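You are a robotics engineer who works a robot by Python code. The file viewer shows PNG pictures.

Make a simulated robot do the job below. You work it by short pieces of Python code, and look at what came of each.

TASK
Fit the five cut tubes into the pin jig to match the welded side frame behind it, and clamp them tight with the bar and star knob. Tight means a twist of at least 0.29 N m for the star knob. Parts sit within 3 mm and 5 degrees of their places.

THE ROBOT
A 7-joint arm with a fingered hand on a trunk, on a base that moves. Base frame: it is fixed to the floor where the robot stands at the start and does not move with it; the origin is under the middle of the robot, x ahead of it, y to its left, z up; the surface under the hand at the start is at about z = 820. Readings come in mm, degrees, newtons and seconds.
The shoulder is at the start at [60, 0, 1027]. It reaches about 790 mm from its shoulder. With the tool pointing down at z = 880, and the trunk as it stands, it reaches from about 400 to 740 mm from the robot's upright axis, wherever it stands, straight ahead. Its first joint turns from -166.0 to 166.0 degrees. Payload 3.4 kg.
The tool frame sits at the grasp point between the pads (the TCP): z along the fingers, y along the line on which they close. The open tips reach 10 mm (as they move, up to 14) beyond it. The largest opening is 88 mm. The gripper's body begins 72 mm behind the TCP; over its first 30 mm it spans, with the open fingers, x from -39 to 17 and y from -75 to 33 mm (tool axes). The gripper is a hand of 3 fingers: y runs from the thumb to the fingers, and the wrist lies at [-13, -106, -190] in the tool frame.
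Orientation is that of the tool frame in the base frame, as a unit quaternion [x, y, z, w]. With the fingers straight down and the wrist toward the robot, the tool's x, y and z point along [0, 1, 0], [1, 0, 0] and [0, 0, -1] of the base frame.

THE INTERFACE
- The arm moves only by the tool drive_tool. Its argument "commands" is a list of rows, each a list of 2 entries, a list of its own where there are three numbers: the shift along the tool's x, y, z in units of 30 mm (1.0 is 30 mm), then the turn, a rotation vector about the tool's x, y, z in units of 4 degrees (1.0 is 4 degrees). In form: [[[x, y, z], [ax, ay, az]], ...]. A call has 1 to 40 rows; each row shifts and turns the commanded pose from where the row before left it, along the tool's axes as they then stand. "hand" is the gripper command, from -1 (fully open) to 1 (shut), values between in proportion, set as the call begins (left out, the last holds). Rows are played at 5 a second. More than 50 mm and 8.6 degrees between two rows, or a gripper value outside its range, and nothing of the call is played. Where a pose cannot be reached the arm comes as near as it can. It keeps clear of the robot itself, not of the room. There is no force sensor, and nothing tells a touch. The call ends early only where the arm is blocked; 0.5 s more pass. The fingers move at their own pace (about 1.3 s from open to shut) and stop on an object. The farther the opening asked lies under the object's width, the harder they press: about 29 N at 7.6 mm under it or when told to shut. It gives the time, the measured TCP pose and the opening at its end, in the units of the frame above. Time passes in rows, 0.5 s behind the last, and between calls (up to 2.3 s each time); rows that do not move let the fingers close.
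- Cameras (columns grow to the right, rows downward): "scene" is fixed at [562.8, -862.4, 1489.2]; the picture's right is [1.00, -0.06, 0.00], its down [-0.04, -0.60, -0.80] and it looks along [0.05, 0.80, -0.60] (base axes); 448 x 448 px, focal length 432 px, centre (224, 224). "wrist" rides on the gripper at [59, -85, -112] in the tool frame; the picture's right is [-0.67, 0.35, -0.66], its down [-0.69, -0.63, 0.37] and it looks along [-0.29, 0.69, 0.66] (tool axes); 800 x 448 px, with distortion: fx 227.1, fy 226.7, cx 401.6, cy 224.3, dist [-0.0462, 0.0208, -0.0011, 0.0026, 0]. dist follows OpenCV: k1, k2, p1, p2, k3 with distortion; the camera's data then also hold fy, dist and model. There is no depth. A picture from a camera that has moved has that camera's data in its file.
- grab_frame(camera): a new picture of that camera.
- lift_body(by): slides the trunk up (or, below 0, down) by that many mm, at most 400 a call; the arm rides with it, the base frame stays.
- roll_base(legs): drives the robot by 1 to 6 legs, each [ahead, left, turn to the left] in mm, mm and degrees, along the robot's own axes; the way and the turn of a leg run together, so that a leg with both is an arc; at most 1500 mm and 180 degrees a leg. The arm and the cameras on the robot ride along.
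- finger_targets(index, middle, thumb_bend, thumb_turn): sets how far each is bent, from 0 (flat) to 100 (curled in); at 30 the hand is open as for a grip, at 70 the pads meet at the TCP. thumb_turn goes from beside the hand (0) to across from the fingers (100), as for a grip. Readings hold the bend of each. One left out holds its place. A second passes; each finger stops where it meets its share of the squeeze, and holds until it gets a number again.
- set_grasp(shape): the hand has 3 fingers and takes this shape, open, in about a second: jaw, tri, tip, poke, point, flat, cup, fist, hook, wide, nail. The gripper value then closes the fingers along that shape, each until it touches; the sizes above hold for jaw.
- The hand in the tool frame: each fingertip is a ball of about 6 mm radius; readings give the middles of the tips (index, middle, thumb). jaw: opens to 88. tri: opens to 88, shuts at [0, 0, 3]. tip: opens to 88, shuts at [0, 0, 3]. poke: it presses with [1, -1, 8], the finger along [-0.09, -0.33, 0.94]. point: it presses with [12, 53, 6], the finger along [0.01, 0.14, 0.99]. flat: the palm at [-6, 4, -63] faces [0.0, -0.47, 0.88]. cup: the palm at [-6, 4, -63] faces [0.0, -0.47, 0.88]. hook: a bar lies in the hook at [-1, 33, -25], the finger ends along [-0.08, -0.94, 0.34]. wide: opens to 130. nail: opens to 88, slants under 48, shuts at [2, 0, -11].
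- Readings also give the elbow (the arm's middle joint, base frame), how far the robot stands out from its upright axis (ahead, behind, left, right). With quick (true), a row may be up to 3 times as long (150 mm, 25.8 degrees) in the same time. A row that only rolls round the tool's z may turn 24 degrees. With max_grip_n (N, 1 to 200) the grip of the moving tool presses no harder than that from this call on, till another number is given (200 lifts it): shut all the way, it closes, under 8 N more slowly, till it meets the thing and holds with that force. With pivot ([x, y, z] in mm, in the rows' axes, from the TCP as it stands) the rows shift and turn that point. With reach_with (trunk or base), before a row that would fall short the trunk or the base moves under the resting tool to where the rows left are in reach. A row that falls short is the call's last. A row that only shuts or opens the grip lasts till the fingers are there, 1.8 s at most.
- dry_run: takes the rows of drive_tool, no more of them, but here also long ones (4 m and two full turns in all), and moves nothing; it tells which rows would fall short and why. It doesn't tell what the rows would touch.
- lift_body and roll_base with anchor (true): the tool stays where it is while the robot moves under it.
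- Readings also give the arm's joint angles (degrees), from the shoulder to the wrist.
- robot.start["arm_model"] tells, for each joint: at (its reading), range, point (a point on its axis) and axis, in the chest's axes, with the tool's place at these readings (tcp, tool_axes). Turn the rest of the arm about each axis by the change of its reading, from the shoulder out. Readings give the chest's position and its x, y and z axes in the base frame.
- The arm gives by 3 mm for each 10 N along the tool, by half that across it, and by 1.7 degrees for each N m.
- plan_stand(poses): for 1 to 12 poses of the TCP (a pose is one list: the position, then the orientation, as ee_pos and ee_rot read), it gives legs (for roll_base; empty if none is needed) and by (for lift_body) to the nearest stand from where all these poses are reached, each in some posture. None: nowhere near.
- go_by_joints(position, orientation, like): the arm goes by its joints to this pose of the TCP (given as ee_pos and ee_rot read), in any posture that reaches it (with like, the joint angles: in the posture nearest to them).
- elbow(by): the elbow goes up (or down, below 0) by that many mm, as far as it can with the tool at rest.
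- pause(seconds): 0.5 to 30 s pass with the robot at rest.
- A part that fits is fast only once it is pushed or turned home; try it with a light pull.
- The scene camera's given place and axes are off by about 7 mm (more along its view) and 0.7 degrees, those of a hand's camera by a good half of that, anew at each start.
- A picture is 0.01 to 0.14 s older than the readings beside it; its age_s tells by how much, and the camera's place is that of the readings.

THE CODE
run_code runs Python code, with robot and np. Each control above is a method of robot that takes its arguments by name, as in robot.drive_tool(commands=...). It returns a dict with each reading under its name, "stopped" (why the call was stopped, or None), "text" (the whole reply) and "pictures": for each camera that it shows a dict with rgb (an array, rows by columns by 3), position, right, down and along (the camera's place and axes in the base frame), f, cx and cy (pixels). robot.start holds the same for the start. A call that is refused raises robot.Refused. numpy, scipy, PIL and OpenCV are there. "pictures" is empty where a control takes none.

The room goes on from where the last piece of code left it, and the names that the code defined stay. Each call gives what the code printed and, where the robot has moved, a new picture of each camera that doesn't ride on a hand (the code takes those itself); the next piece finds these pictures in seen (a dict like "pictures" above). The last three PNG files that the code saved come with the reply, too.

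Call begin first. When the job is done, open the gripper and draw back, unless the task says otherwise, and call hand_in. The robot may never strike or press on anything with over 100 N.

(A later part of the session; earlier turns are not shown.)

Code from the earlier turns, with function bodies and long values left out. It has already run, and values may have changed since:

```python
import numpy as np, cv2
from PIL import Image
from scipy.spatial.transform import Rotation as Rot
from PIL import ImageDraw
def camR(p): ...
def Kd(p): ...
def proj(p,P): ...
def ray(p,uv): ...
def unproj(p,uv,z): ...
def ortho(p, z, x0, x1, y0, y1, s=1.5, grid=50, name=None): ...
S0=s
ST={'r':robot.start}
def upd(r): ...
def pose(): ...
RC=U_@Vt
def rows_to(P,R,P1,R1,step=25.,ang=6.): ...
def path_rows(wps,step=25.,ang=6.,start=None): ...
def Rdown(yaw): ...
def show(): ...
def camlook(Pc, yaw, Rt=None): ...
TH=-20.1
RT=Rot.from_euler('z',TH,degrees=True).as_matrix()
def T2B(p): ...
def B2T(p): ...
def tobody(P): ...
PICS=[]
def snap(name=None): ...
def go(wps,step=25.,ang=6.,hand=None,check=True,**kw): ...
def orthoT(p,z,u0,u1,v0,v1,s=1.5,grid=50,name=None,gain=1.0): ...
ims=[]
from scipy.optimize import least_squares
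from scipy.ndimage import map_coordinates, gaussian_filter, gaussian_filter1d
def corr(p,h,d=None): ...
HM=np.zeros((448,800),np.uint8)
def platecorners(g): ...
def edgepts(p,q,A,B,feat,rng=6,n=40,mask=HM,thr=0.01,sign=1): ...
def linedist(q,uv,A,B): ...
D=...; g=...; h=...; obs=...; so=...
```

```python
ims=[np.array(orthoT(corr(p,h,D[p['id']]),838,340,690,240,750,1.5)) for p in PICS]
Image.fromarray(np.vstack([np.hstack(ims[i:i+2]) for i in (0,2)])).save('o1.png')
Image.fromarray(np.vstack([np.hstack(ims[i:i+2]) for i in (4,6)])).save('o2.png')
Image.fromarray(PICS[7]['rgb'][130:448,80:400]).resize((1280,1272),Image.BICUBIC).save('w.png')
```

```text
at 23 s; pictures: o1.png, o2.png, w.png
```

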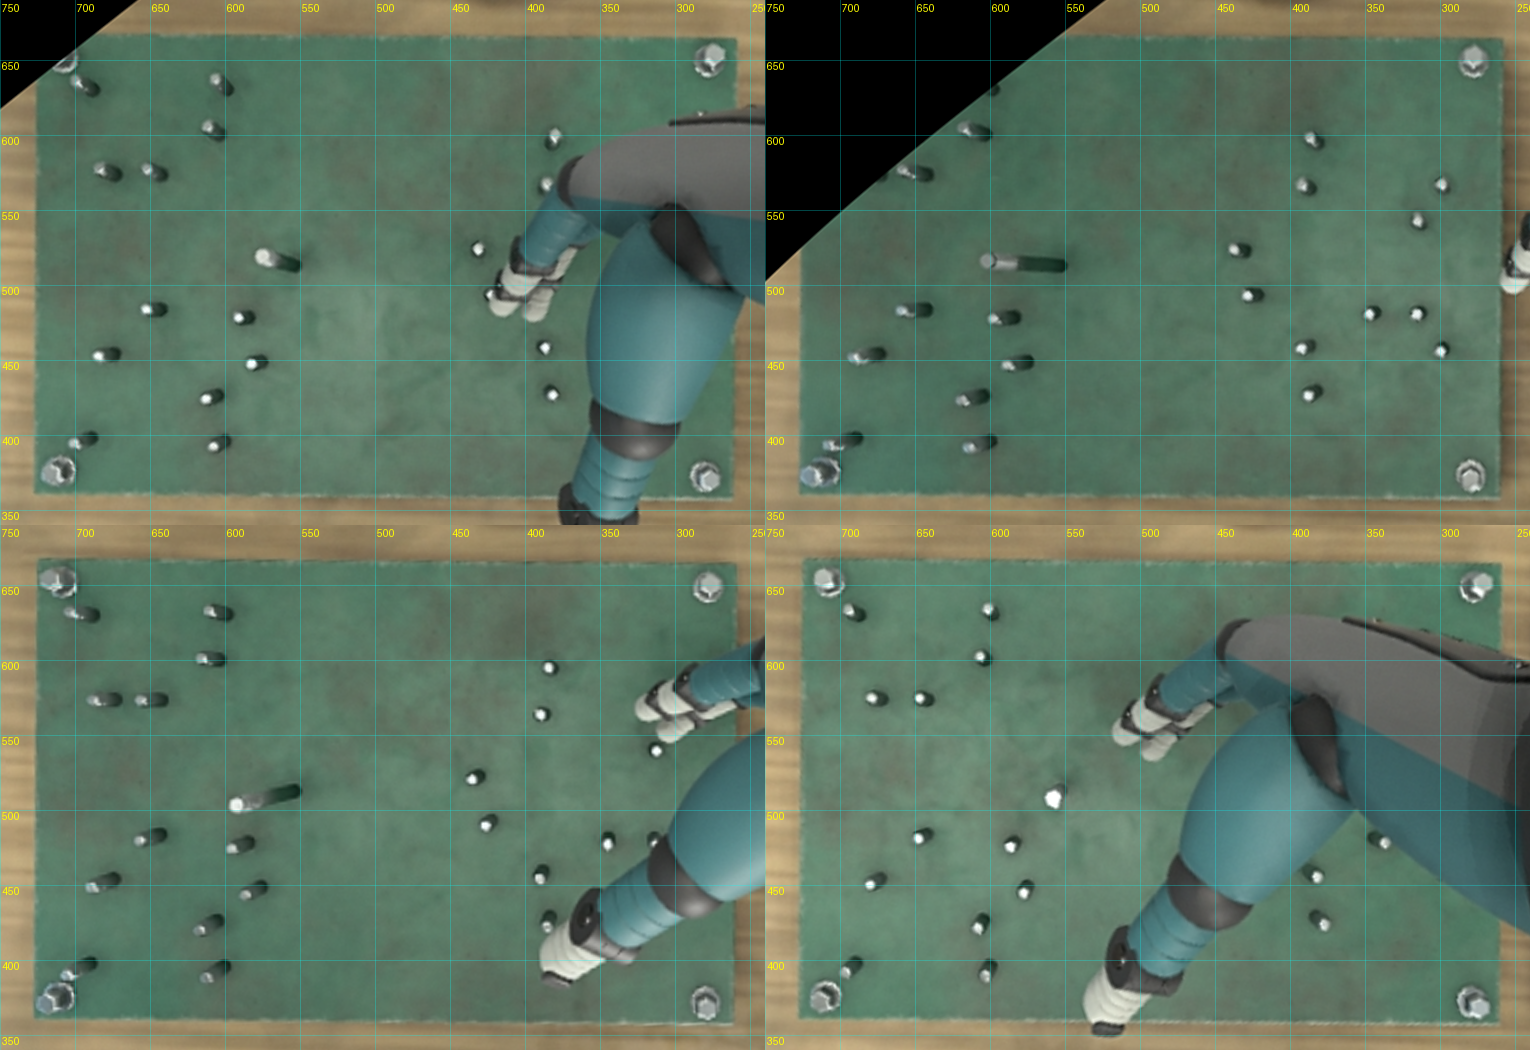

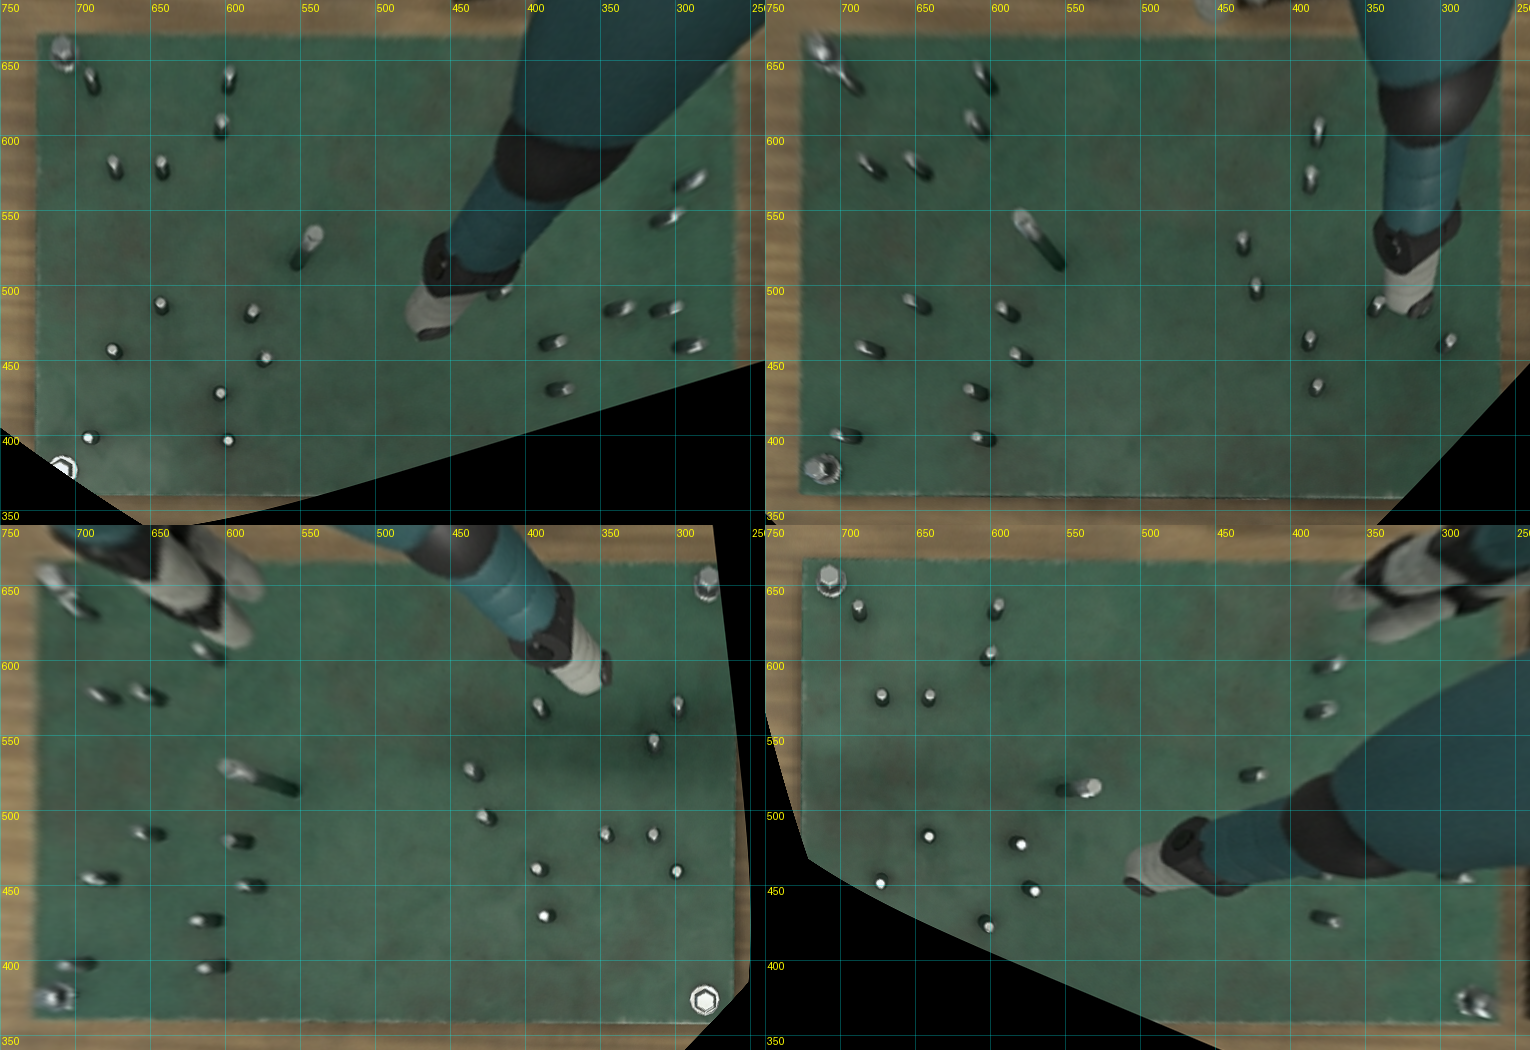

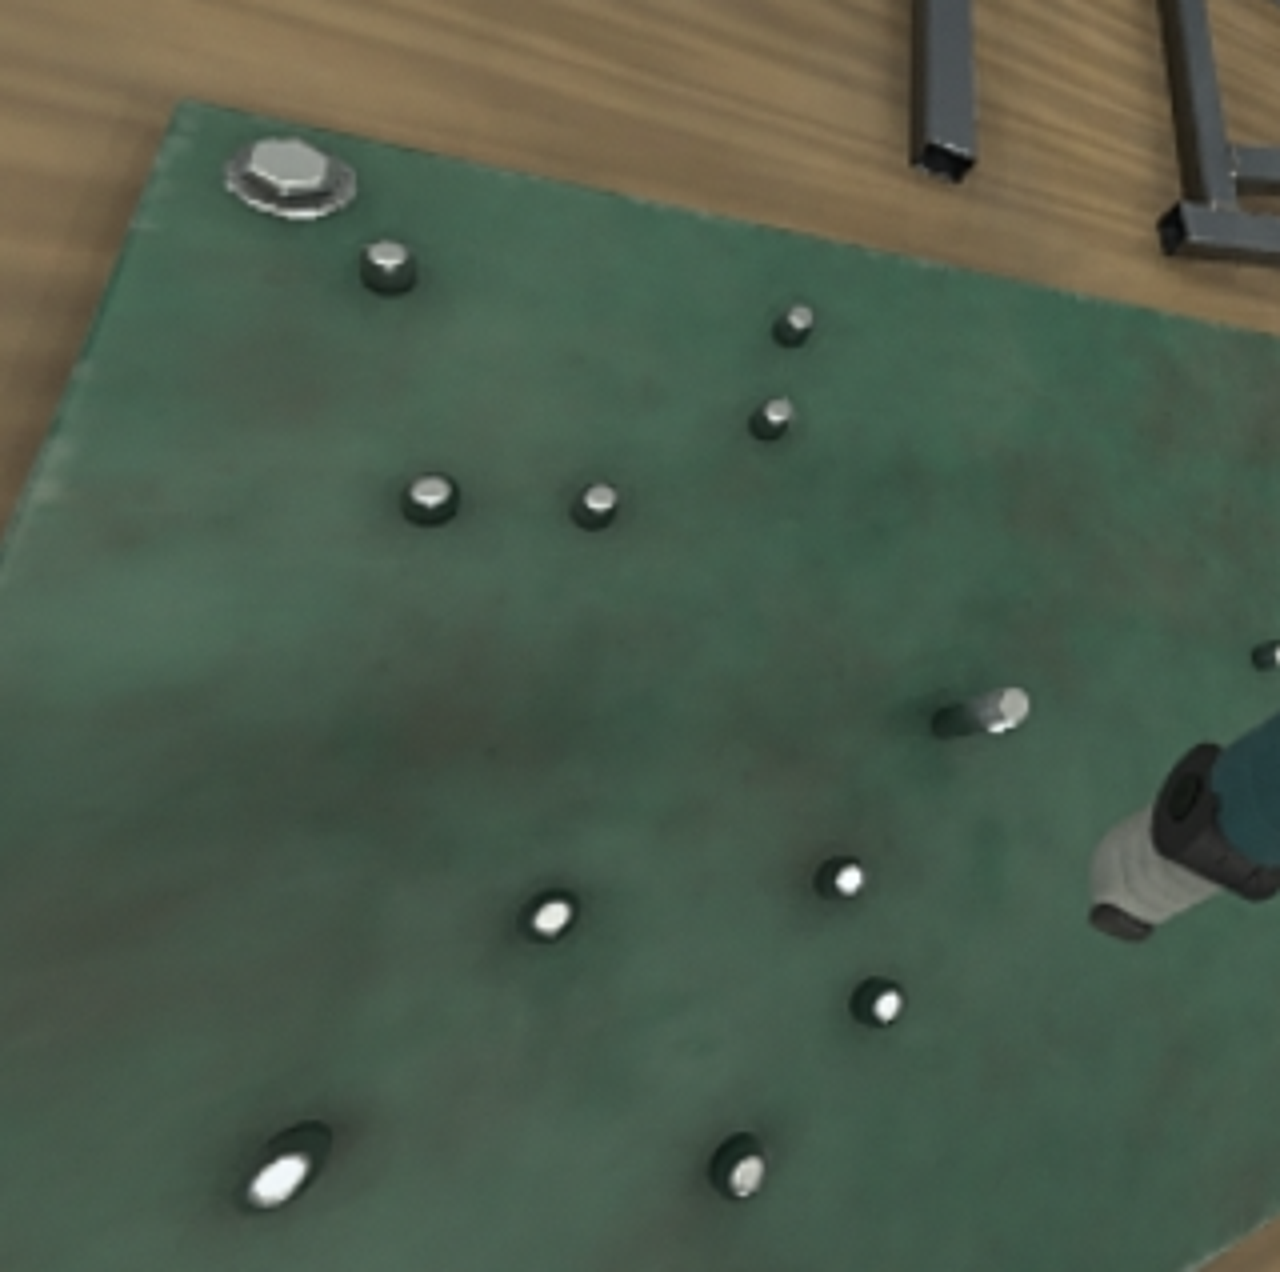

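```python
PCm=np.mean([p['R'].T@(p['position']-p['P']) for p in PICS],0)
RCm=Rot.from_matrix([p['R'].T@camR(p).T for p in PICS]).mean().as_matrix()
def fuse(p):
    q=dict(p)
    q['position']=0.5*(p['position']+p['P']+p['R']@PCm)
    Rc=Rot.from_matrix([camR(p).T,p['R']@RCm]).mean().as_matrix()
    q['right'],q['down'],q['along']=Rc.T
    return q
pins={'nA1':(396.5,598),'nA2':(428,603),'nB1':(429,384),'nB2':(460,389),'nS1':(398,690),'nS2':(458,299),
'fA1':(601,603),'fA2':(632,598),'fB1':(565,389),'fB2':(596,384),'fS1':(631,689),'fS2':(567,299),
'L1':(574,673),'L2':(574,641),'L3':(453,674),'L4':(484,642),'S1':(482,346),'S2':(482,315),'S3':(542,315),
'D1':(479,583),'D2':(449,574),'D3':(524,432),'D4':(493,423)}
PN=list(pins); PX=np.array([pins[k] for k in PN],float); zp=851.; stud=np.array([513,554,885.])
def blob(q,X,rad=5.):
    X=B2T(X); s=4
    im=np.array(orthoT(q,X[2],X[0]-10,X[0]+10,X[1]-10,X[1]+10,s,grid=0)).astype(float)[...,0]
    im=gaussian_filter(im,2); yy,xx=np.mgrid[:im.shape[0],:im.shape[1]]
    m=np.hypot(yy-10*s,xx-10*s)<rad*s
    pk=im[m].max(); bg=np.median(im)
    if pk<bg+45: return None
    w=np.clip(im-(bg+0.55*(pk-bg)),0,0.25*(pk-bg))*(np.hypot(yy-10*s,xx-10*s)<(rad+2)*s)
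    c=[X[0]+10-(w*yy).sum()/w.sum()/s,X[1]+10-(w*xx).sum()/w.sum()/s,X[2]]
    return proj(q,T2B(c))[0]
FP=[fuse(p) for p in PICS]
for it in range(3):
    po=[]
    for p in FP:
        q=corr(p,h,D[p['id']])
        for i,X in enumerate(list(np.c_[PX,np.full(len(PX),zp)])+[stud]):
            X=T2B(X); uv=proj(q,X)[0]
            if not(10<uv[0]<790 and 10<uv[1]<438) or HM[int(uv[1]),int(uv[0])]: continue
            d=X-q['position']; an=np.degrees(np.arccos(-d[2]/np.linalg.norm(d)))
            if an>(36 if i<len(PX) else 42): continue
            b=blob(q,X,5 if i<len(PX) else 7)
            if b is not None: po.append((p['id'],i,ray(p,b)[0]@camR(p).T))
    obs2=[(FP[p['id']],e,uv) for p,e,uv in obs]
    n=len(PX)
    def res(x):
        h=x[:6];C=platecorners(x[6:12]);D=x[12:12+6*len(FP)].reshape(-1,6); y=x[12+6*len(FP):]
        X=T2B(np.vstack([np.c_[y[:2*n].reshape(-1,2),np.full(n,y[2*n])],y[2*n+1:]]))
        Q=[corr(p,h,D[p['id']]) for p in FP]
        o=[linedist(Q[p['id']],uv,C[e],C[(e+1)%4])/1.5 for p,e,uv in obs2]
        for k,i,v in po:
            c=camR(Q[k])@(X[i]-Q[k]['position']); o.append((c/np.linalg.norm(c)-v)*227/0.4)
        return np.concatenate(o+[h/[3,3,3,.4,.4,.4],(D/[.4,.4,.4,.08,.08,.08]).ravel(),(y[:2*n]-PX.ravel())/20])
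    so=least_squares(res,np.r_[h,g,D.ravel(),PX.ravel(),zp,stud],loss='soft_l1')
    x=so.x;h=x[:6];g=x[6:12];D=x[12:12+6*len(FP)].reshape(-1,6); y=x[12+6*len(FP):]
    PX=y[:2*n].reshape(-1,2);zp=y[2*n];stud=y[2*n+1:]
    print(h.round(2),g.round(2).tolist(),zp,stud,len(po),np.sqrt(np.mean(so.fun**2)))
pins={k:PX[i] for i,k in enumerate(PN)}
for i,k in enumerate(PN): print(k,PX[i].round(1),sum(1 for o in po if o[1]==i))
print(D.round(2))
for a,b in [('nA1','nA2'),('nB1','nB2'),('fA1','fA2'),('fB1','fB2'),('L1','L2'),('S1','S2'),('D1','D2'),('D3','D4'),('nS1','nS2'),('fS1','fS2')]: print(a,b,np.linalg.norm(pins[a]-pins[b]).round(2))
```

```text
[-2.57 -4.95 -2.41  0.38 -0.04  0.09] [511.62, 493.51, -0.31, 837.92, 467.71, 308.23] 850.8528958608017 [511.47589735 553.57670302 881.12893185] 77 0.2288628956524386
[-2.56 -4.95 -2.35  0.38 -0.04  0.08] [511.61, 493.48, -0.31, 837.93, 467.63, 308.16] 850.8698606852716 [511.42610486 553.69492157 881.52887526] 77 0.23286970597604917
[-2.56 -4.95 -2.35  0.38 -0.04  0.08] [511.61, 493.48, -0.31, 837.93, 467.63, 308.16] 850.8699989132587 [511.42668984 553.68929894 881.53701189] 77 0.23245671033792747
nA1 [395.2 599.8] 3
nA2 [425.5 604.7] 4
nB1 [428.2 383.6] 5
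nB2 [458.4 388.3] 5
nS1 [397.  689.1] 1
nS2 [456.8 299. ] 3
fA1 [598.7 604. ] 2
fA2 [629.1 599. ] 2
fB1 [562.5 387.6] 3
fB2 [592.8 382.6] 3
fS1 [628.  687.6] 2
fS2 [562.9 298.3] 2
L1 [571.9 673. ] 3
L2 [572.2 642.5] 3
L3 [452.9 673.7] 3
L4 [482.6 642.9] 3
S1 [480.3 344.7] 3
S2 [480.4 314.2] 2
S3 [540.1 313.8] 2
D1 [477.4 584.2] 4
D2 [447.8 575.6] 5
D3 [521.4 431.4] 5
D4 [492.  422.7] 4
[[ 0.02 -0.55  0.32 -0.07 -0.02  0.02]
 [ 0.24  0.28  0.2   0.06 -0.09 -0.03]
 [-0.22 -0.26 -0.08 -0.04  0.01  0.02]
 [-0.79  0.17 -0.22  0.03  0.06  0.05]
 [-0.05  0.18 -0.05  0.03  0.01 -0.01]
 [ 0.36 -0.24  0.04 -0.04 -0.03 -0.03]
 [-0.22  0.11 -0.07  0.01  0.05  0.  ]
 [ 0.48  0.09 -0.07  0.03 -0.04 -0.  ]]
nA1 nA2 30.68
nB1 nB2 30.5
fA1 fA2 30.88
fB1 fB2 30.68
L1 L2 30.54
S1 S2 30.55
D1 D2 30.78
D3 D4 30.67
nS1 nS2 394.67
fS1 fS2 394.62
at 23 s; pictures: none, as the robot has not moved
```

```python
def cal(p): return corr(fuse(p),h)
def baseT():
    x,y,hd=ST['r']['robot x, y, heading']; b=B2T([x,y,0]); return b[0],b[1],hd-TH
def base_to(u,v,hd=0,anchor=False):
    bu,bv,bh=baseT(); a=np.radians(bh); du,dv=u-bu,v-bv
    legs=[[float(du*np.cos(a)+dv*np.sin(a)),float(-du*np.sin(a)+dv*np.cos(a)),0]]
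    if abs(hd-bh)>1.5: legs.append([0,0,float(hd-bh)])
    r=upd(robot.roll_base(legs=legs,**({'anchor':True} if anchor else {}))); print('base',np.round(baseT(),1)); return r
upd(robot.lift_body(by=90)); show()
base_to(90,420)
Pt,Rt=camlook(T2B([690,440,1130]),TH-35)
r=go([(Pt,Rt)]); show()
p=snap('w.png'); orthoT(cal(p),840,650,1000,0,620,2.4,name='o1.png',gain=1.3)
```

```text
t 25.0 P [ 680.8  349.  1090. ] yaw -59.87 zax [-0.001  0.002 -1.   ] gap 87.7 J [-49.6, 24.0, -25.4, 86.0, -27.7, 60.2, 79.6] elbow [311.9, 405.9, 1342.0] base [125.5, 370.6, -19.1] trunk [-590.0, 0.0]
base [ 90.7 422.5   1. ]
t 28.8 P [774.9 189.9 981.1] yaw -45.17 zax [-0.16   0.736 -0.658] gap 87.7 J [5.4, 47.3, -6.9, 66.4, 26.4, 67.7, 21.3] elbow [484.6, 255.6, 1270.0] base [230.3, 365.6, -19.1] trunk [-589.0, 1.0]
at 29 s; pictures: scene, w.png, o1.png
```

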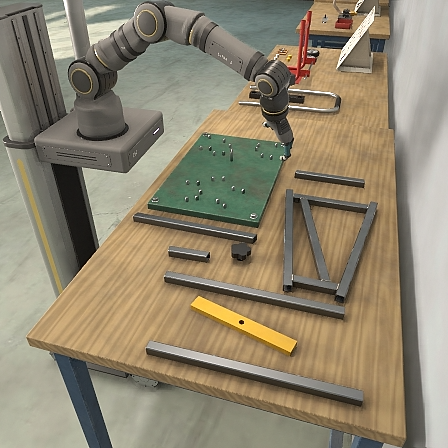

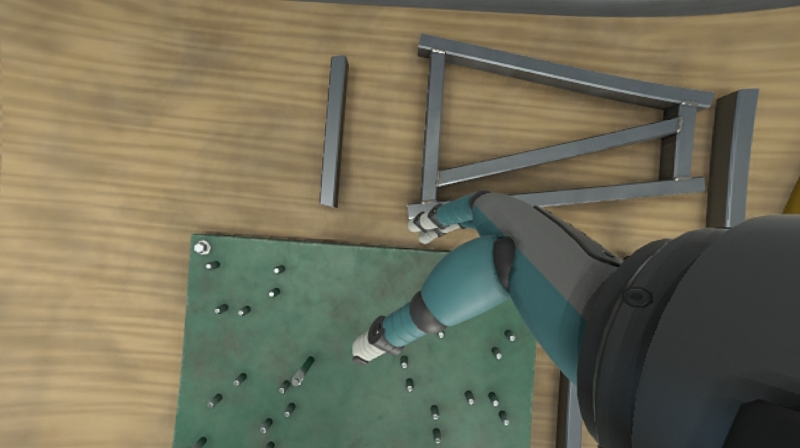

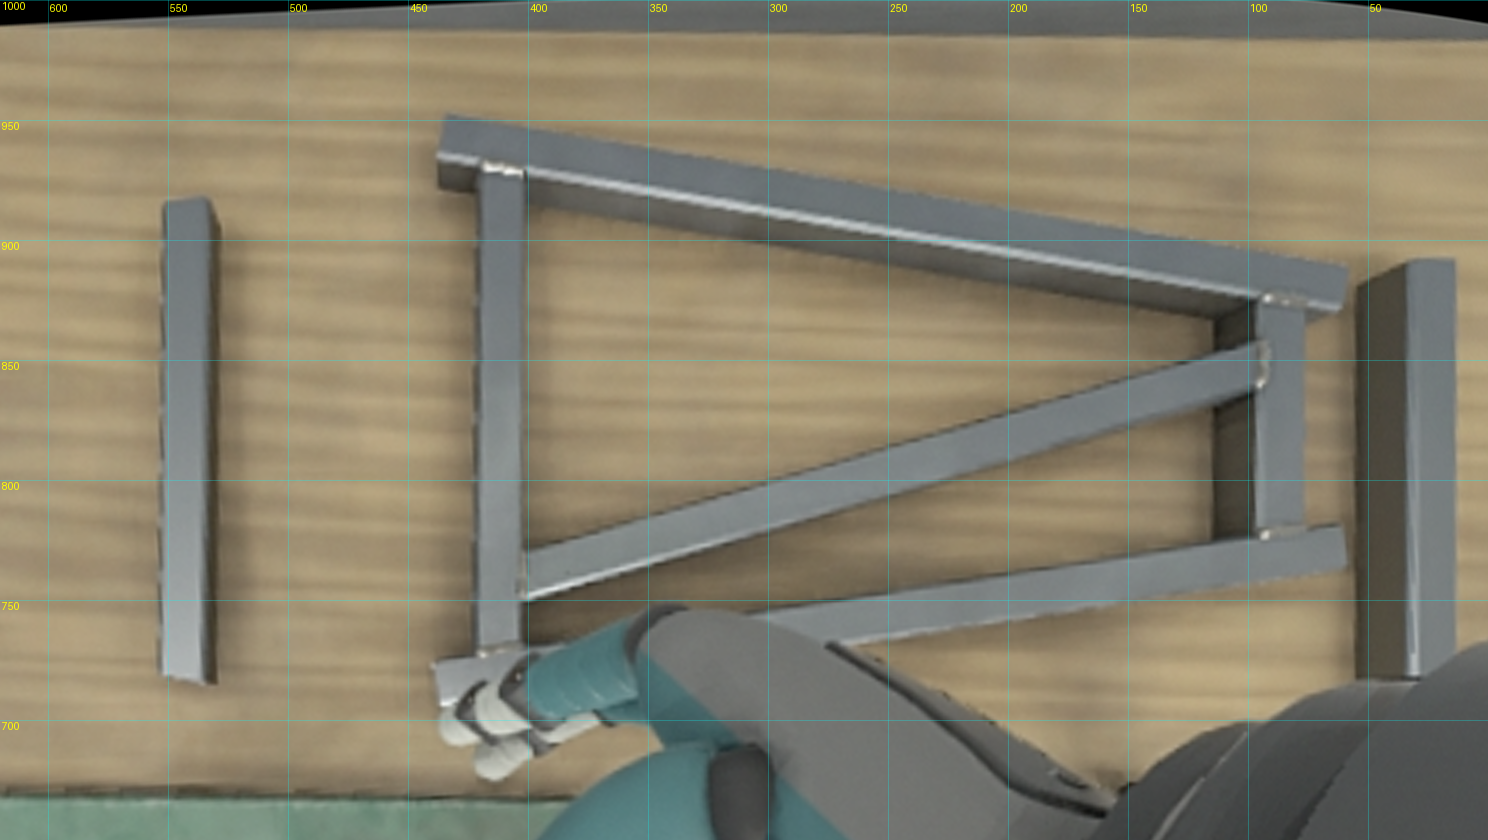

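```python
base_to(90,120)
ims=[]
for c,yw in [([560,60,1130],-20),([600,-130,1130],0),([690,-110,1130],-10)]:
    Pt,Rt=camlook(T2B(c),TH+yw)
    r=go([(Pt,Rt)])
    if r is None: continue
    show(); p=snap(); ims.append(p)
Image.fromarray(np.vstack([p['rgb'] for p in ims])).save('w.png')
orthoT(cal(ims[0]),840,320,720,0,280,3.5,name='o1.png',gain=1.3)
orthoT(cal(ims[1]),840,460,950,-220,180,3,name='o2.png',gain=1.3)
```

```text
base [ 93.7 114.4   1. ]
t 32.7 P [ 518.3 -130.1  980.7] yaw -30.72 zax [-0.341  0.668 -0.662] gap 87.7 J [16.2, 29.7, -6.8, 95.3, 23.0, 65.1, -7.1] elbow [310.0, -40.4, 1326.6] base [127.4, 75.4, -19.1] trunk [-589.0, 1.0]
DRY: would fall short: row 9 (row 9: the arm is stretched; short by 17.0 mm and 2.0 degrees; no clear posture reaches the last pose from here; it does with the base 100.0 mm ahead and 0.0 to the left; it does with the tool turned by [-13.0, -26.0, -9.0] degrees about the base axes; with reach_with the robot looks for a place from which the rows are in reach)
fingertips at the last pose, as now bent (base frame): [[530.0, -333.0, 947.0], [524.0, -344.0, 942.0], [458.0, -325.0, 1015.0]]
DRY: would fall short: row 7, 8, 9 (row 7: the arm is stretched; short by 23.0 mm and 1.0 degrees; no clear posture reaches the last pose from here; it does with the base 200.0 mm ahead and 0.0 to the left; with reach_with the robot looks for a place from which the rows are in reach)
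fingertips at the last pose, as now bent (base frame): [[620.0, -347.0, 947.0], [612.0, -357.0, 942.0], [551.0, -326.0, 1015.0]]
Traceback (most recent call last):
  File "code13", line 11, in <module>
    orthoT(cal(ims[1]),840,460,950,-220,180,3,name='o2.png',gain=1.3)
               ~~~^^^
IndexError: list index out of range
at 33 s; pictures: scene, w.png, o1.png
```

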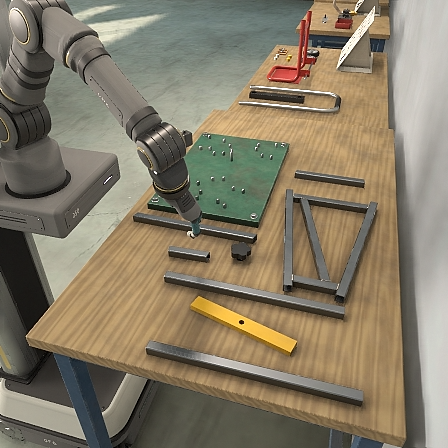

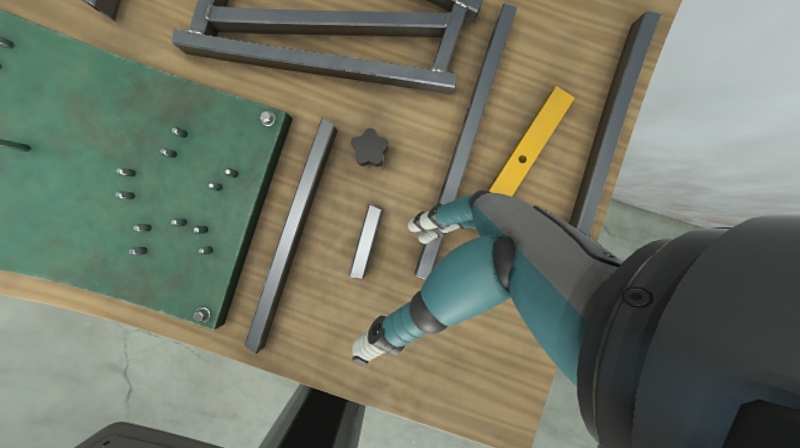

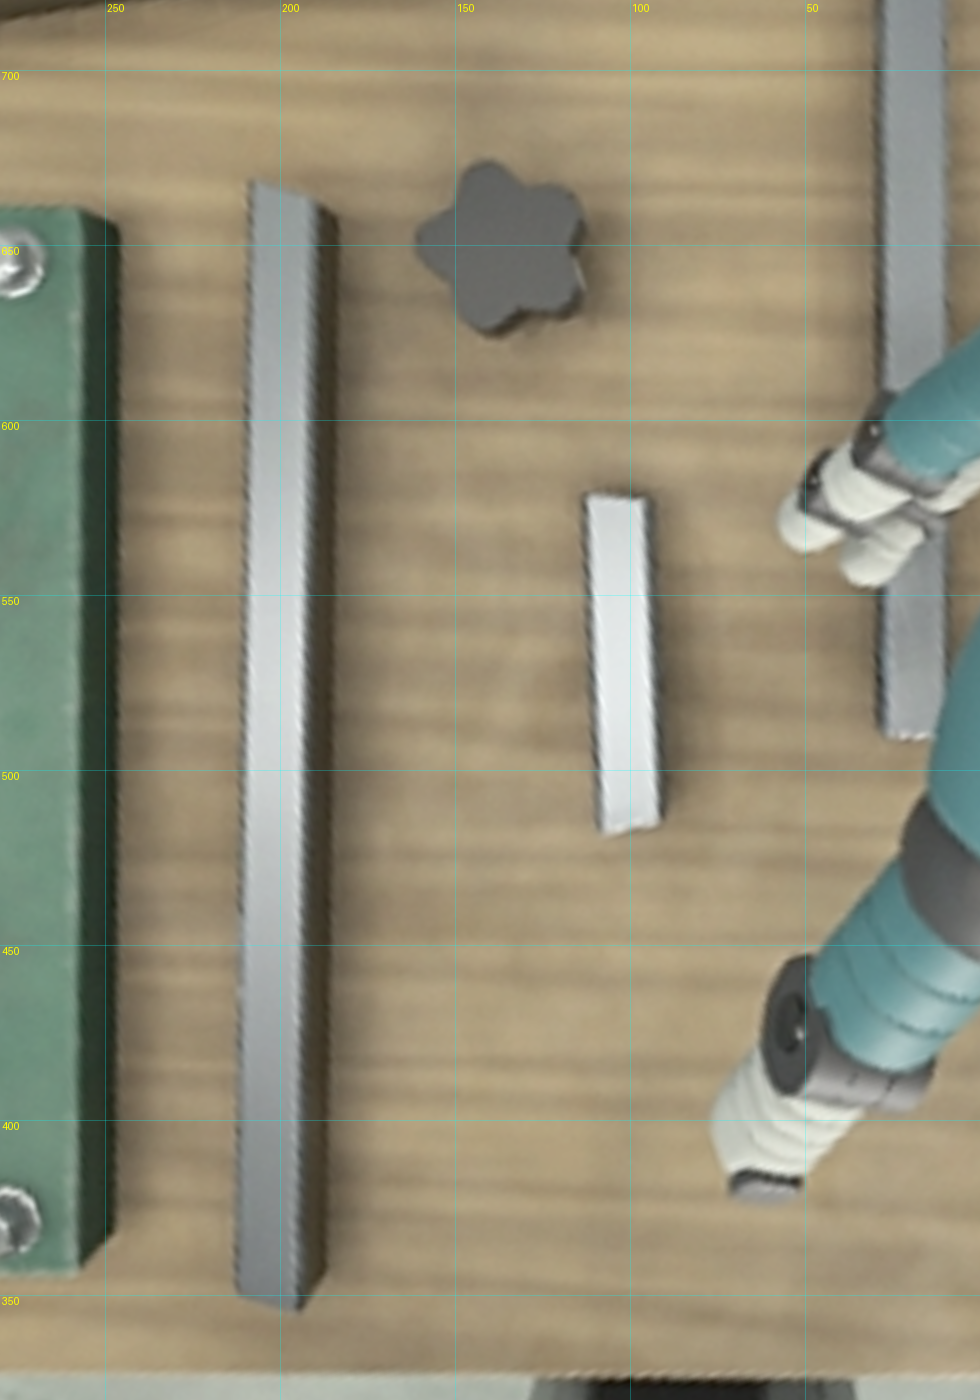

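```python
sc=seen['scene']
Image.fromarray(sc['rgb'][300:448,0:200]).resize((1400,1036),Image.BICUBIC).save('s.png')
print(ST['r']['stands out'])
for z in (790,780,700,600,500,400): print(z,B2T(unproj(S0,[[55,355],[88,361],[85,447],[112,447]],z)).round(0).tolist())
print(B2T(unproj(S0,[[27,336],[406,438]],820)))
# look under the bench with the wrist camera
p=PICS[-1]
Image.fromarray(p['rgb'][280:448,60:600]).resize((1620,504),Image.BICUBIC).save('w.png')
```

```text
[512.0, 269.0, 281.0, 281.0]
790 [[365.0, -214.0, 790.0], [433.0, -208.0, 790.0], [514.0, -352.0, 790.0], [555.0, -340.0, 790.0]]
780 [[358.0, -208.0, 780.0], [427.0, -202.0, 780.0], [509.0, -348.0, 780.0], [551.0, -336.0, 780.0]]
700 [[306.0, -162.0, 700.0], [383.0, -155.0, 700.0], [474.0, -318.0, 700.0], [521.0, -304.0, 700.0]]
600 [[240.0, -104.0, 600.0], [327.0, -96.0, 600.0], [429.0, -280.0, 600.0], [482.0, -265.0, 600.0]]
500 [[174.0, -47.0, 500.0], [270.0, -38.0, 500.0], [385.0, -243.0, 500.0], [443.0, -225.0, 500.0]]
400 [[108.0, 11.0, 400.0], [214.0, 21.0, 400.0], [340.0, -205.0, 400.0], [405.0, -186.0, 400.0]]
[[ 307.51313967 -208.60110612  820.        ]
 [ 998.92899274 -208.28042467  820.        ]]
at 33 s; pictures: s.png, w.png
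```

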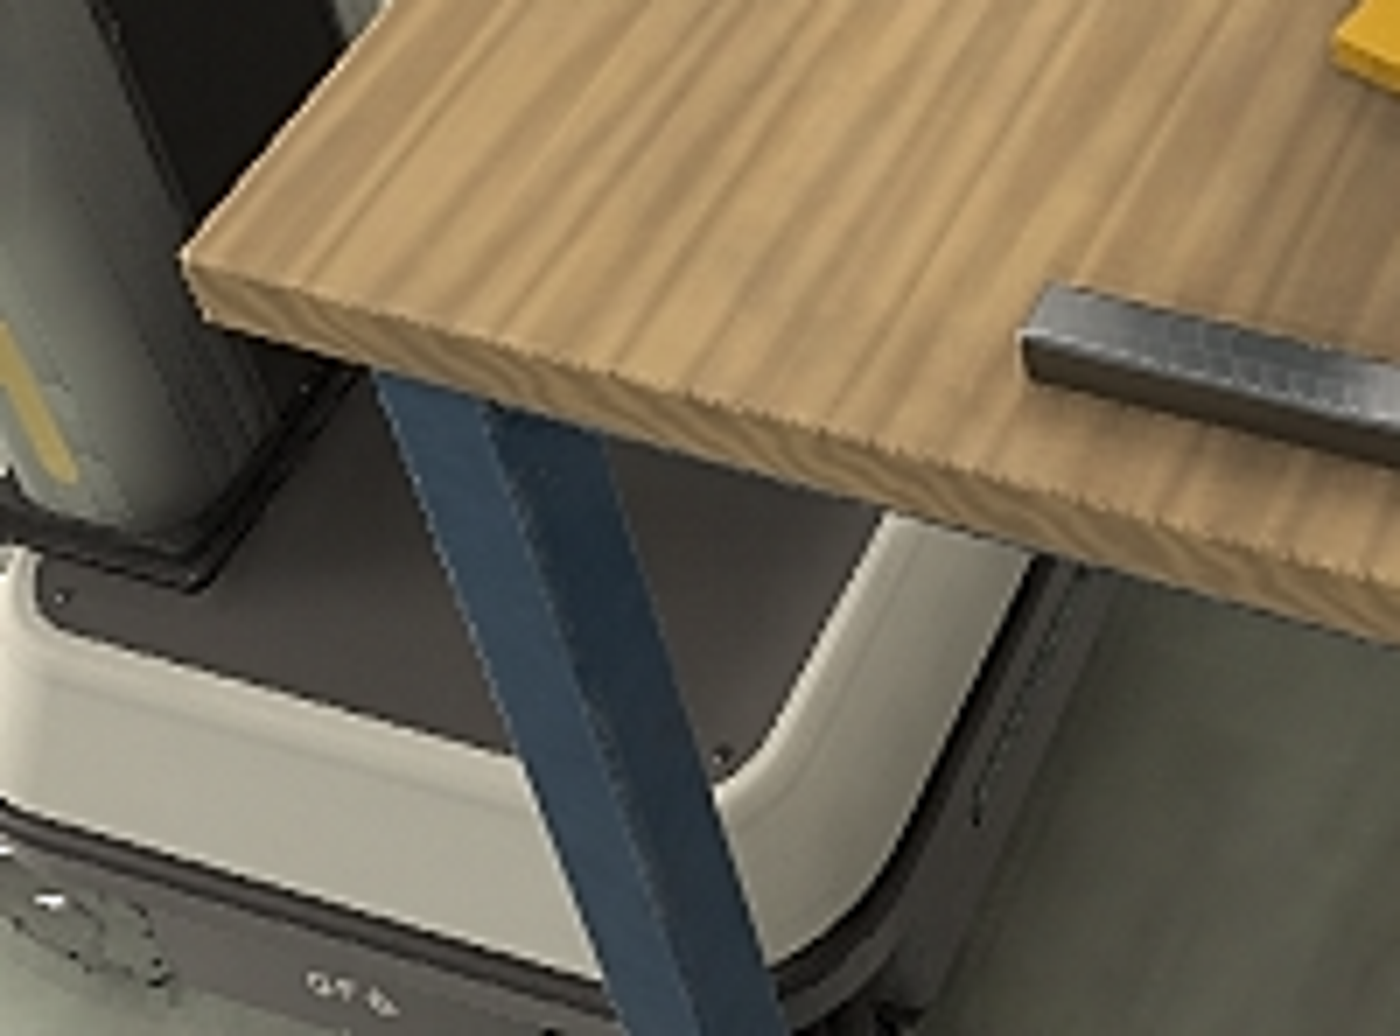

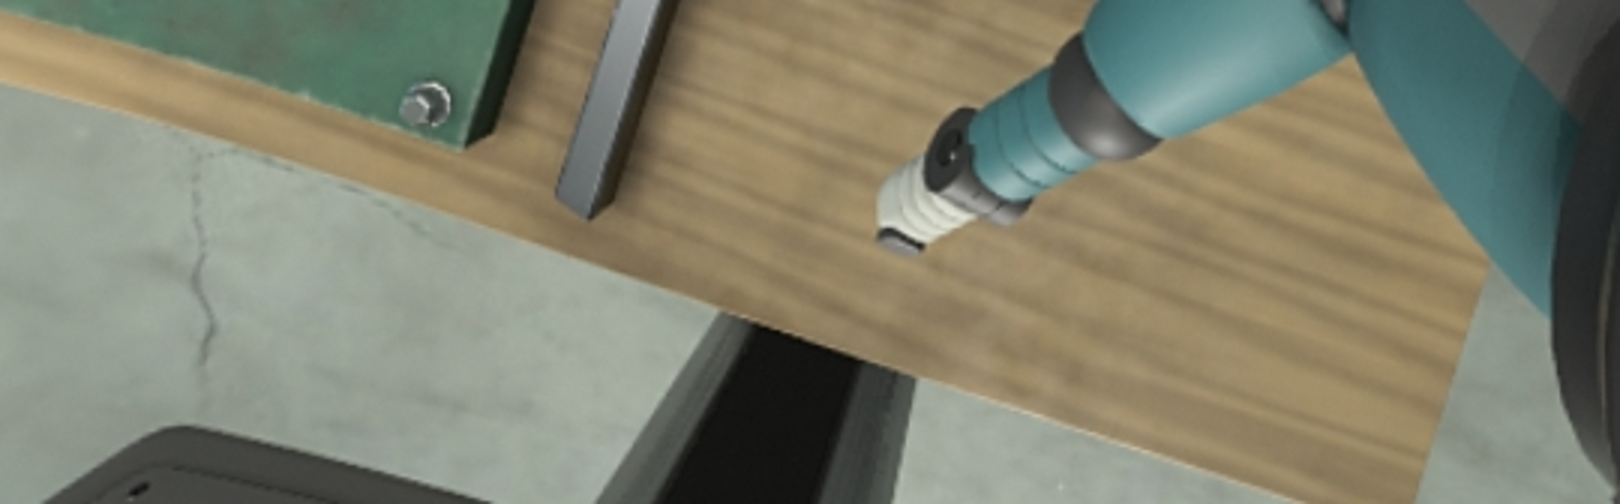

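```python
base_to(90,185)
Z=[[0,0,0],[0,0,0]]
def hand(v,n=1,**kw):
    r=upd(robot.drive_tool(commands=[Z]*n,hand=float(v),**kw)); return r
for v in (-0.5,0,0.3,0.55,0.8):
    r=hand(v,2); print(v,r['finger_gap'],r['fingertips'],r['bend'],r['ee_pos'])
r=hand(-0.1,2)
sc=S0
for z in (900,915,930,950,965): print(z,tobody(unproj(S0,[[71,213],[71,237]],z)).round(0).tolist())
```

```text
base [ 90.5 182.    0.5]
-0.5 66.0 [[4.5, 38.4, 4.0], [-8.5, 40.1, 2.4], [-0.3, -38.1, 2.2]] [40.0, 40.0, 41.0, 99.0] [539.7, -67.6, 981.7]
0 42.5 [[5.6, 27.8, 4.5], [-9.7, 28.2, 3.0], [0.2, -27.0, 2.5]] [50.0, 50.0, 51.0, 100.0] [539.7, -67.6, 981.7]
0.3 28.9 [[5.1, 21.0, 3.6], [-8.8, 21.6, 4.2], [0.7, -22.1, 3.0]] [56.0, 56.0, 57.0, 100.0] [539.7, -67.6, 981.7]
0.55 17.2 [[5.1, 15.3, 3.0], [-8.8, 15.6, 2.3], [-0.3, -16.2, 3.2]] [61.0, 61.0, 63.0, 100.0] [539.7, -67.6, 981.7]
0.8 8.3 [[4.4, 10.1, 3.3], [-8.7, 11.2, 2.9], [0.1, -9.9, 2.4]] [66.0, 66.0, 67.0, 100.0] [539.7, -67.6, 981.7]
900 [[148.0, -102.0, 900.0], [198.0, -183.0, 900.0]]
915 [[162.0, -120.0, 915.0], [211.0, -199.0, 915.0]]
930 [[177.0, -138.0, 930.0], [225.0, -214.0, 930.0]]
950 [[197.0, -162.0, 950.0], [243.0, -236.0, 950.0]]
965 [[212.0, -180.0, 965.0], [256.0, -251.0, 965.0]]
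at 42 s; pictures: scene
```

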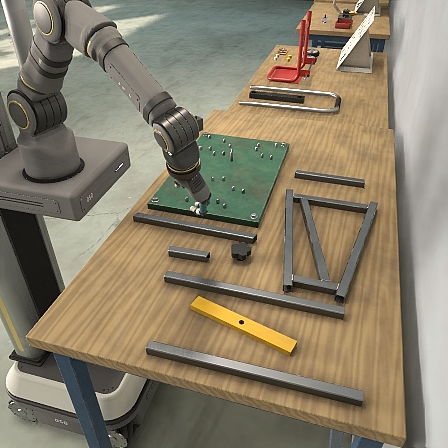

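```python
def RdT(yaw,tilt=0): # table yaw; tilt about tool y
    return Rdown(TH+yaw)@Rot.from_euler('y',tilt,degrees=True).as_matrix()
def showT():
    P,R=pose(); Rt=RT.T@R; r=ST['r']
    print('T',B2T(P).round(1),'yaw %.2f'%np.degrees(np.arctan2(Rt[1,1],Rt[0,1])),'zax',Rt[:,2].round(3),'gap',r['finger_gap'],'J',r['joint angles'],'trunk',r['trunk travel left (down, up)'][1])
def strip(q,c,ang,a0,a1,b0,b1,s=4,gain=1.3,grid=10,outline=None,Rm=None):
    # plane through c (table frame); a along heading ang (to the right), b to its left (up)
    t=np.radians(ang); ea=np.array([np.cos(t),np.sin(t),0]); eb=np.array([-np.sin(t),np.cos(t),0])
    if Rm is not None: ea,eb=Rm[:,0],Rm[:,1]
    W=int((a1-a0)*s);H=int((b1-b0)*s)
    aa,bb=np.meshgrid(a0+np.arange(W)/s,b1-np.arange(H)/s)
    X=np.array(c)+aa.reshape(-1,1)*ea+bb.reshape(-1,1)*eb
    uv=proj(q,T2B(X)).astype(np.float32)
    src=(255*(q['rgb']/255.)**(1/gain)).astype(np.uint8)
    im=cv2.remap(src,uv[:,0].reshape(H,W),uv[:,1].reshape(H,W),cv2.INTER_CUBIC)
    im=Image.fromarray(im); d=ImageDraw.Draw(im,'RGBA')
    if grid:
        for a in range(int(np.ceil(a0/grid))*grid,int(a1)+1,grid):
            d.line([((a-a0)*s,0),((a-a0)*s,8)],fill=(255,255,0,255))
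            if a%(grid*2)==0: d.text(((a-a0)*s+2,8),str(a),fill=(255,255,0))
        for b in range(int(np.ceil(b0/grid))*grid,int(b1)+1,grid):
            d.line([(0,(b1-b)*s),(8,(b1-b)*s)],fill=(255,255,0,255)); d.text((10,(b1-b)*s-5),str(b),fill=(255,255,0))
    if outline is not None:
        pts=[((a-a0)*s,(b1-b)*s) for a,b in outline]; d.line(pts+pts[:1],fill=(255,0,0,140))
    return np.array(im)
def outl(T,w=10):
    L,m0,m1=T; return [(-L/2-m0*w,-w),(L/2-m1*w,-w),(L/2+m1*w,w),(-L/2+m0*w,w)]
def save(ims,name,vert=True):
    if vert:
        W=max(i.shape[1] for i in ims); ims=[np.pad(i,((0,4),(0,W-i.shape[1]),(0,0))) for i in ims]; Image.fromarray(np.vstack(ims)).save(name)
    else:
        H=max(i.shape[0] for i in ims); ims=[np.pad(i,((0,H-i.shape[0]),(0,4),(0,0))) for i in ims]; Image.fromarray(np.hstack(ims)).save(name)
TD=(318.5,0.289,0.289)
r=go([(T2B([506,201,980]),RdT(90)),(T2B([506,201,900]),RdT(90))],ang=8); showT()
p=snap('w.png')
save([strip(cal(k),[506,201,840],-0.8,-180,180,-35,35,4,outline=outl(TD)) for k in (PICS[-2],p)],'o1.png')
```

```text
T [504.6 202.3 898.7] yaw 90.06 zax [-0.     0.002 -1.   ] gap 47.6 J [31.4, 33.6, 19.6, 111.8, 33.3, 50.9, -128.1] trunk 1.0
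at 46 s; pictures: scene, w.png, o1.png
```

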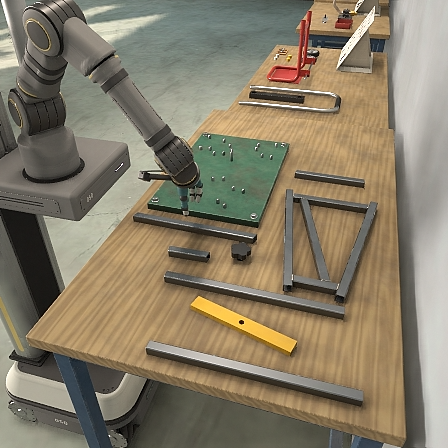

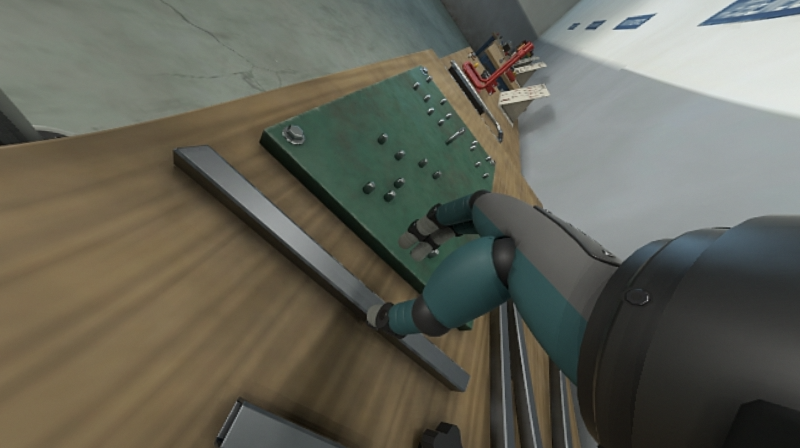

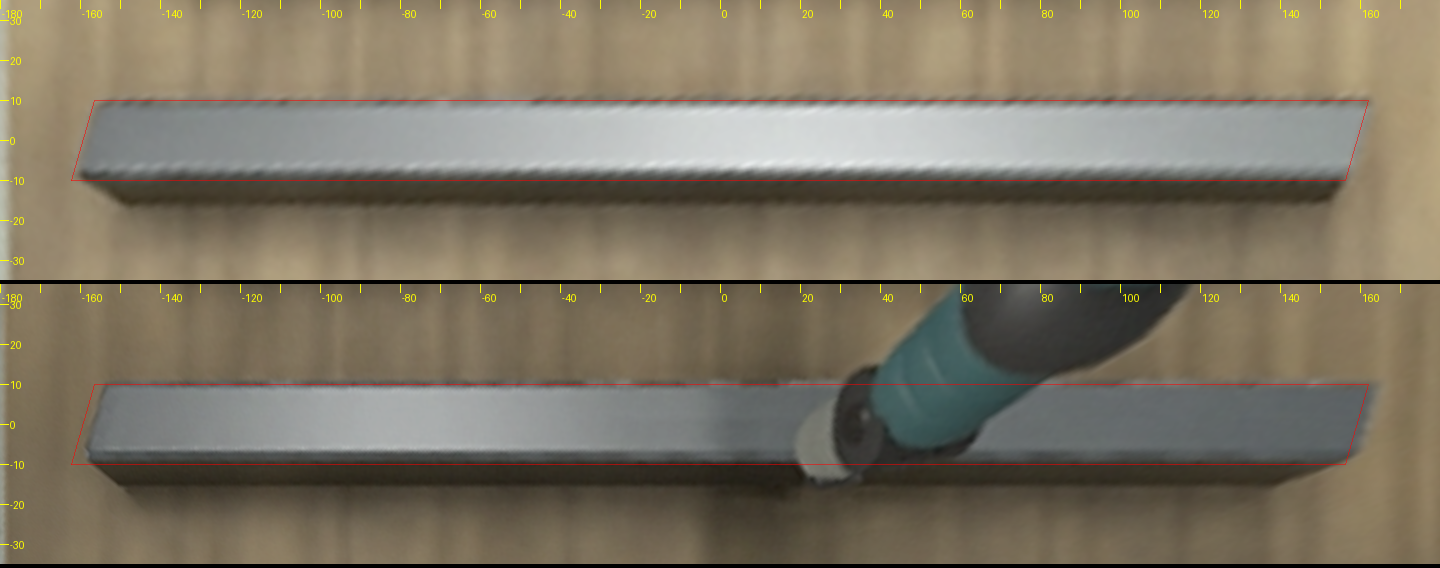

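```python
def goT(p,yaw,tilt=0,**kw): return go([(T2B(p),RdT(yaw,tilt))],**kw)
def rel(d=(0,0,0),rot=(0,0,0),step=10.,ang=4.,**kw):
    P,R=pose(); R1=RT@Rot.from_rotvec(np.radians(rot)).as_matrix()@RT.T@R
    return go([(P+T2B(d),R1)],step=step,ang=ang,check=False,**kw)
goT([508.7,201.5,855],89.2,step=20); showT()
goT([508.7,201.5,833.5],89.2,step=10); showT()
p0=snap()
r=hand(1,3); showT(); print(r['fingertips'],r['bend'])
p=snap()
save([p0['rgb'],p['rgb']],'w.png')
save([strip(cal(k),[508.7,201.5,840],-0.8,-180,180,-35,35,4,outline=outl(TD)) for k in (p0,p)],'o1.png')
```

```text
T [508.  199.3 855.5] yaw 89.48 zax [-0.     0.002 -1.   ] gap 47.6 J [31.1, 41.7, 19.0, 109.2, 33.1, 46.0, -130.9] trunk 1.0
T [510.1 202.  834.1] yaw 89.01 zax [ 0.002 -0.01  -1.   ] gap 47.6 J [30.6, 45.5, 19.0, 108.2, 33.2, 42.8, -132.0] trunk 1.0
T [509.9 201.9 833.8] yaw 89.01 zax [ 0.001 -0.008 -1.   ] gap 11.9 J [30.7, 45.5, 19.0, 108.2, 33.2, 42.8, -132.0] trunk 1.0
[[4.1, 13.2, 2.8], [-10.7, 12.5, 2.4], [0.3, -13.9, 1.9]] [64.0, 64.0, 63.0, 100.0]
at 50 s; pictures: scene, w.png, o1.png
```

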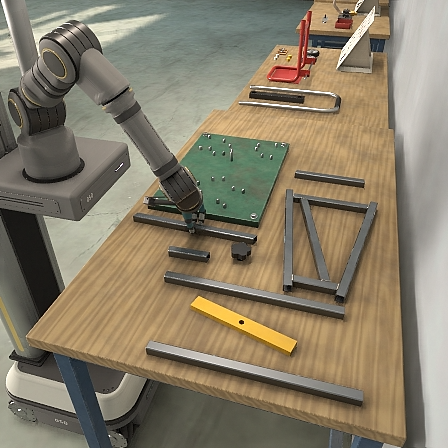

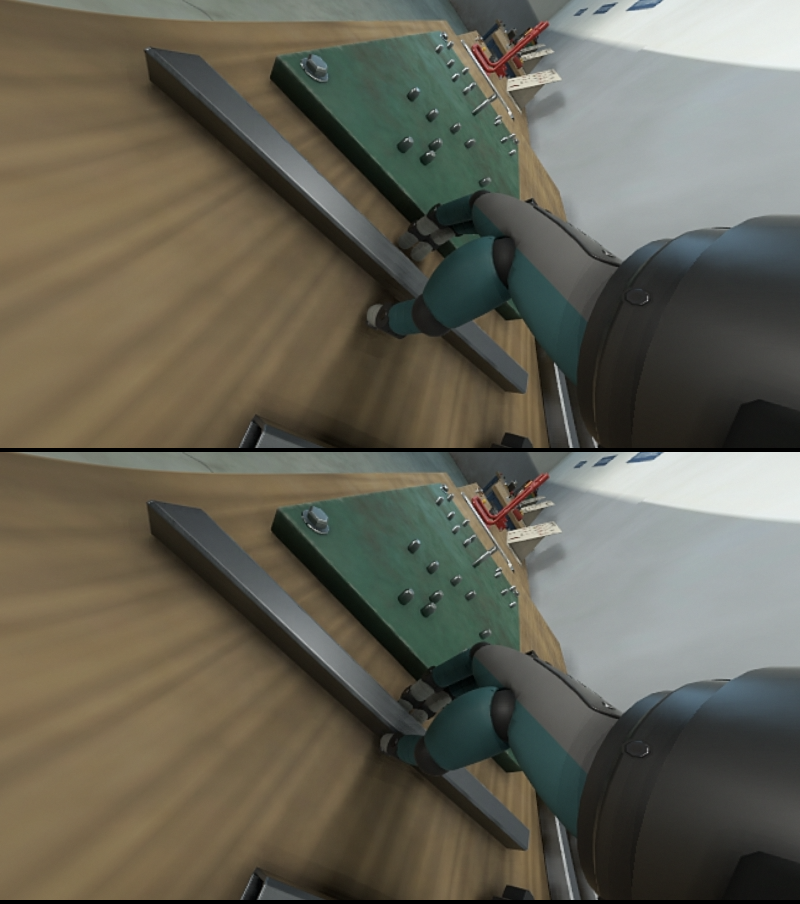

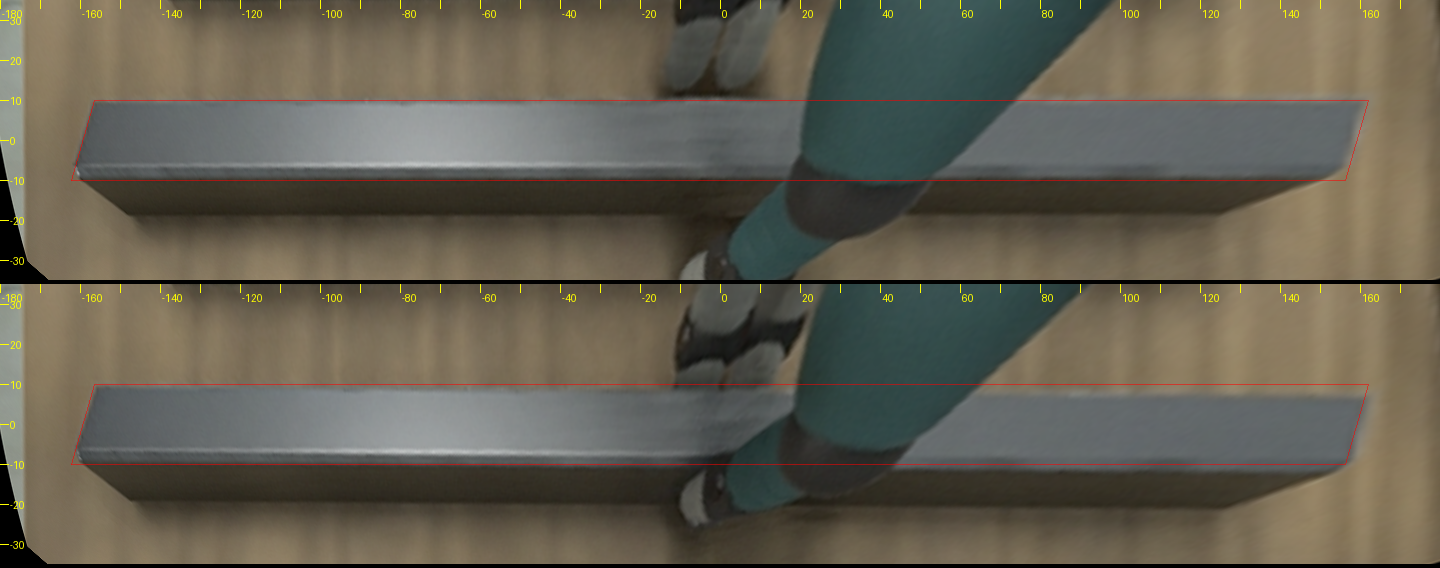

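```python
pg=p
rel([0,0,15],step=5); showT(); print(ST['r']['fingertips'])
p=snap()
sc=robot.grab_frame(camera='scene')['pictures']['scene']
save([cv2.resize(k['rgb'][180:340,320:520],None,fx=4,fy=4,interpolation=cv2.INTER_CUBIC) for k in (pg,p)],'w.png',False)
def inhand(p):
    # calibrated camera in a pseudo world where the tool frame is RdT(90) at the table-frame origin: a = -x_tool, b = y_tool
    q=dict(p); R=RdT(90); Rc=RCm@Rot.from_rotvec(np.radians(h[3:6])).as_matrix()
    q['position']=R@(PCm+RCm@h[:3]); q['right'],q['down'],q['along']=(R@Rc).T
    return q
save([strip(inhand(k),[0,0,6.2],0,-180,180,-35,35,4,outline=outl(TD)) for k in (pg,p)],'o1.png')
Image.fromarray(cv2.resize(sc['rgb'][170:270,120:280],None,fx=8,fy=8,interpolation=cv2.INTER_CUBIC)).save('s.png')
```

```text
T [509.6 201.5 849.5] yaw 89.01 zax [ 0.002 -0.01  -1.   ] gap 11.9 J [30.8, 42.6, 19.3, 109.0, 33.1, 44.5, -130.6] trunk 1.0
[[4.1, 13.2, 2.8], [-10.7, 12.5, 2.4], [0.3, -13.9, 1.9]]
at 51 s; pictures: scene, w.png, o1.png, s.png
```

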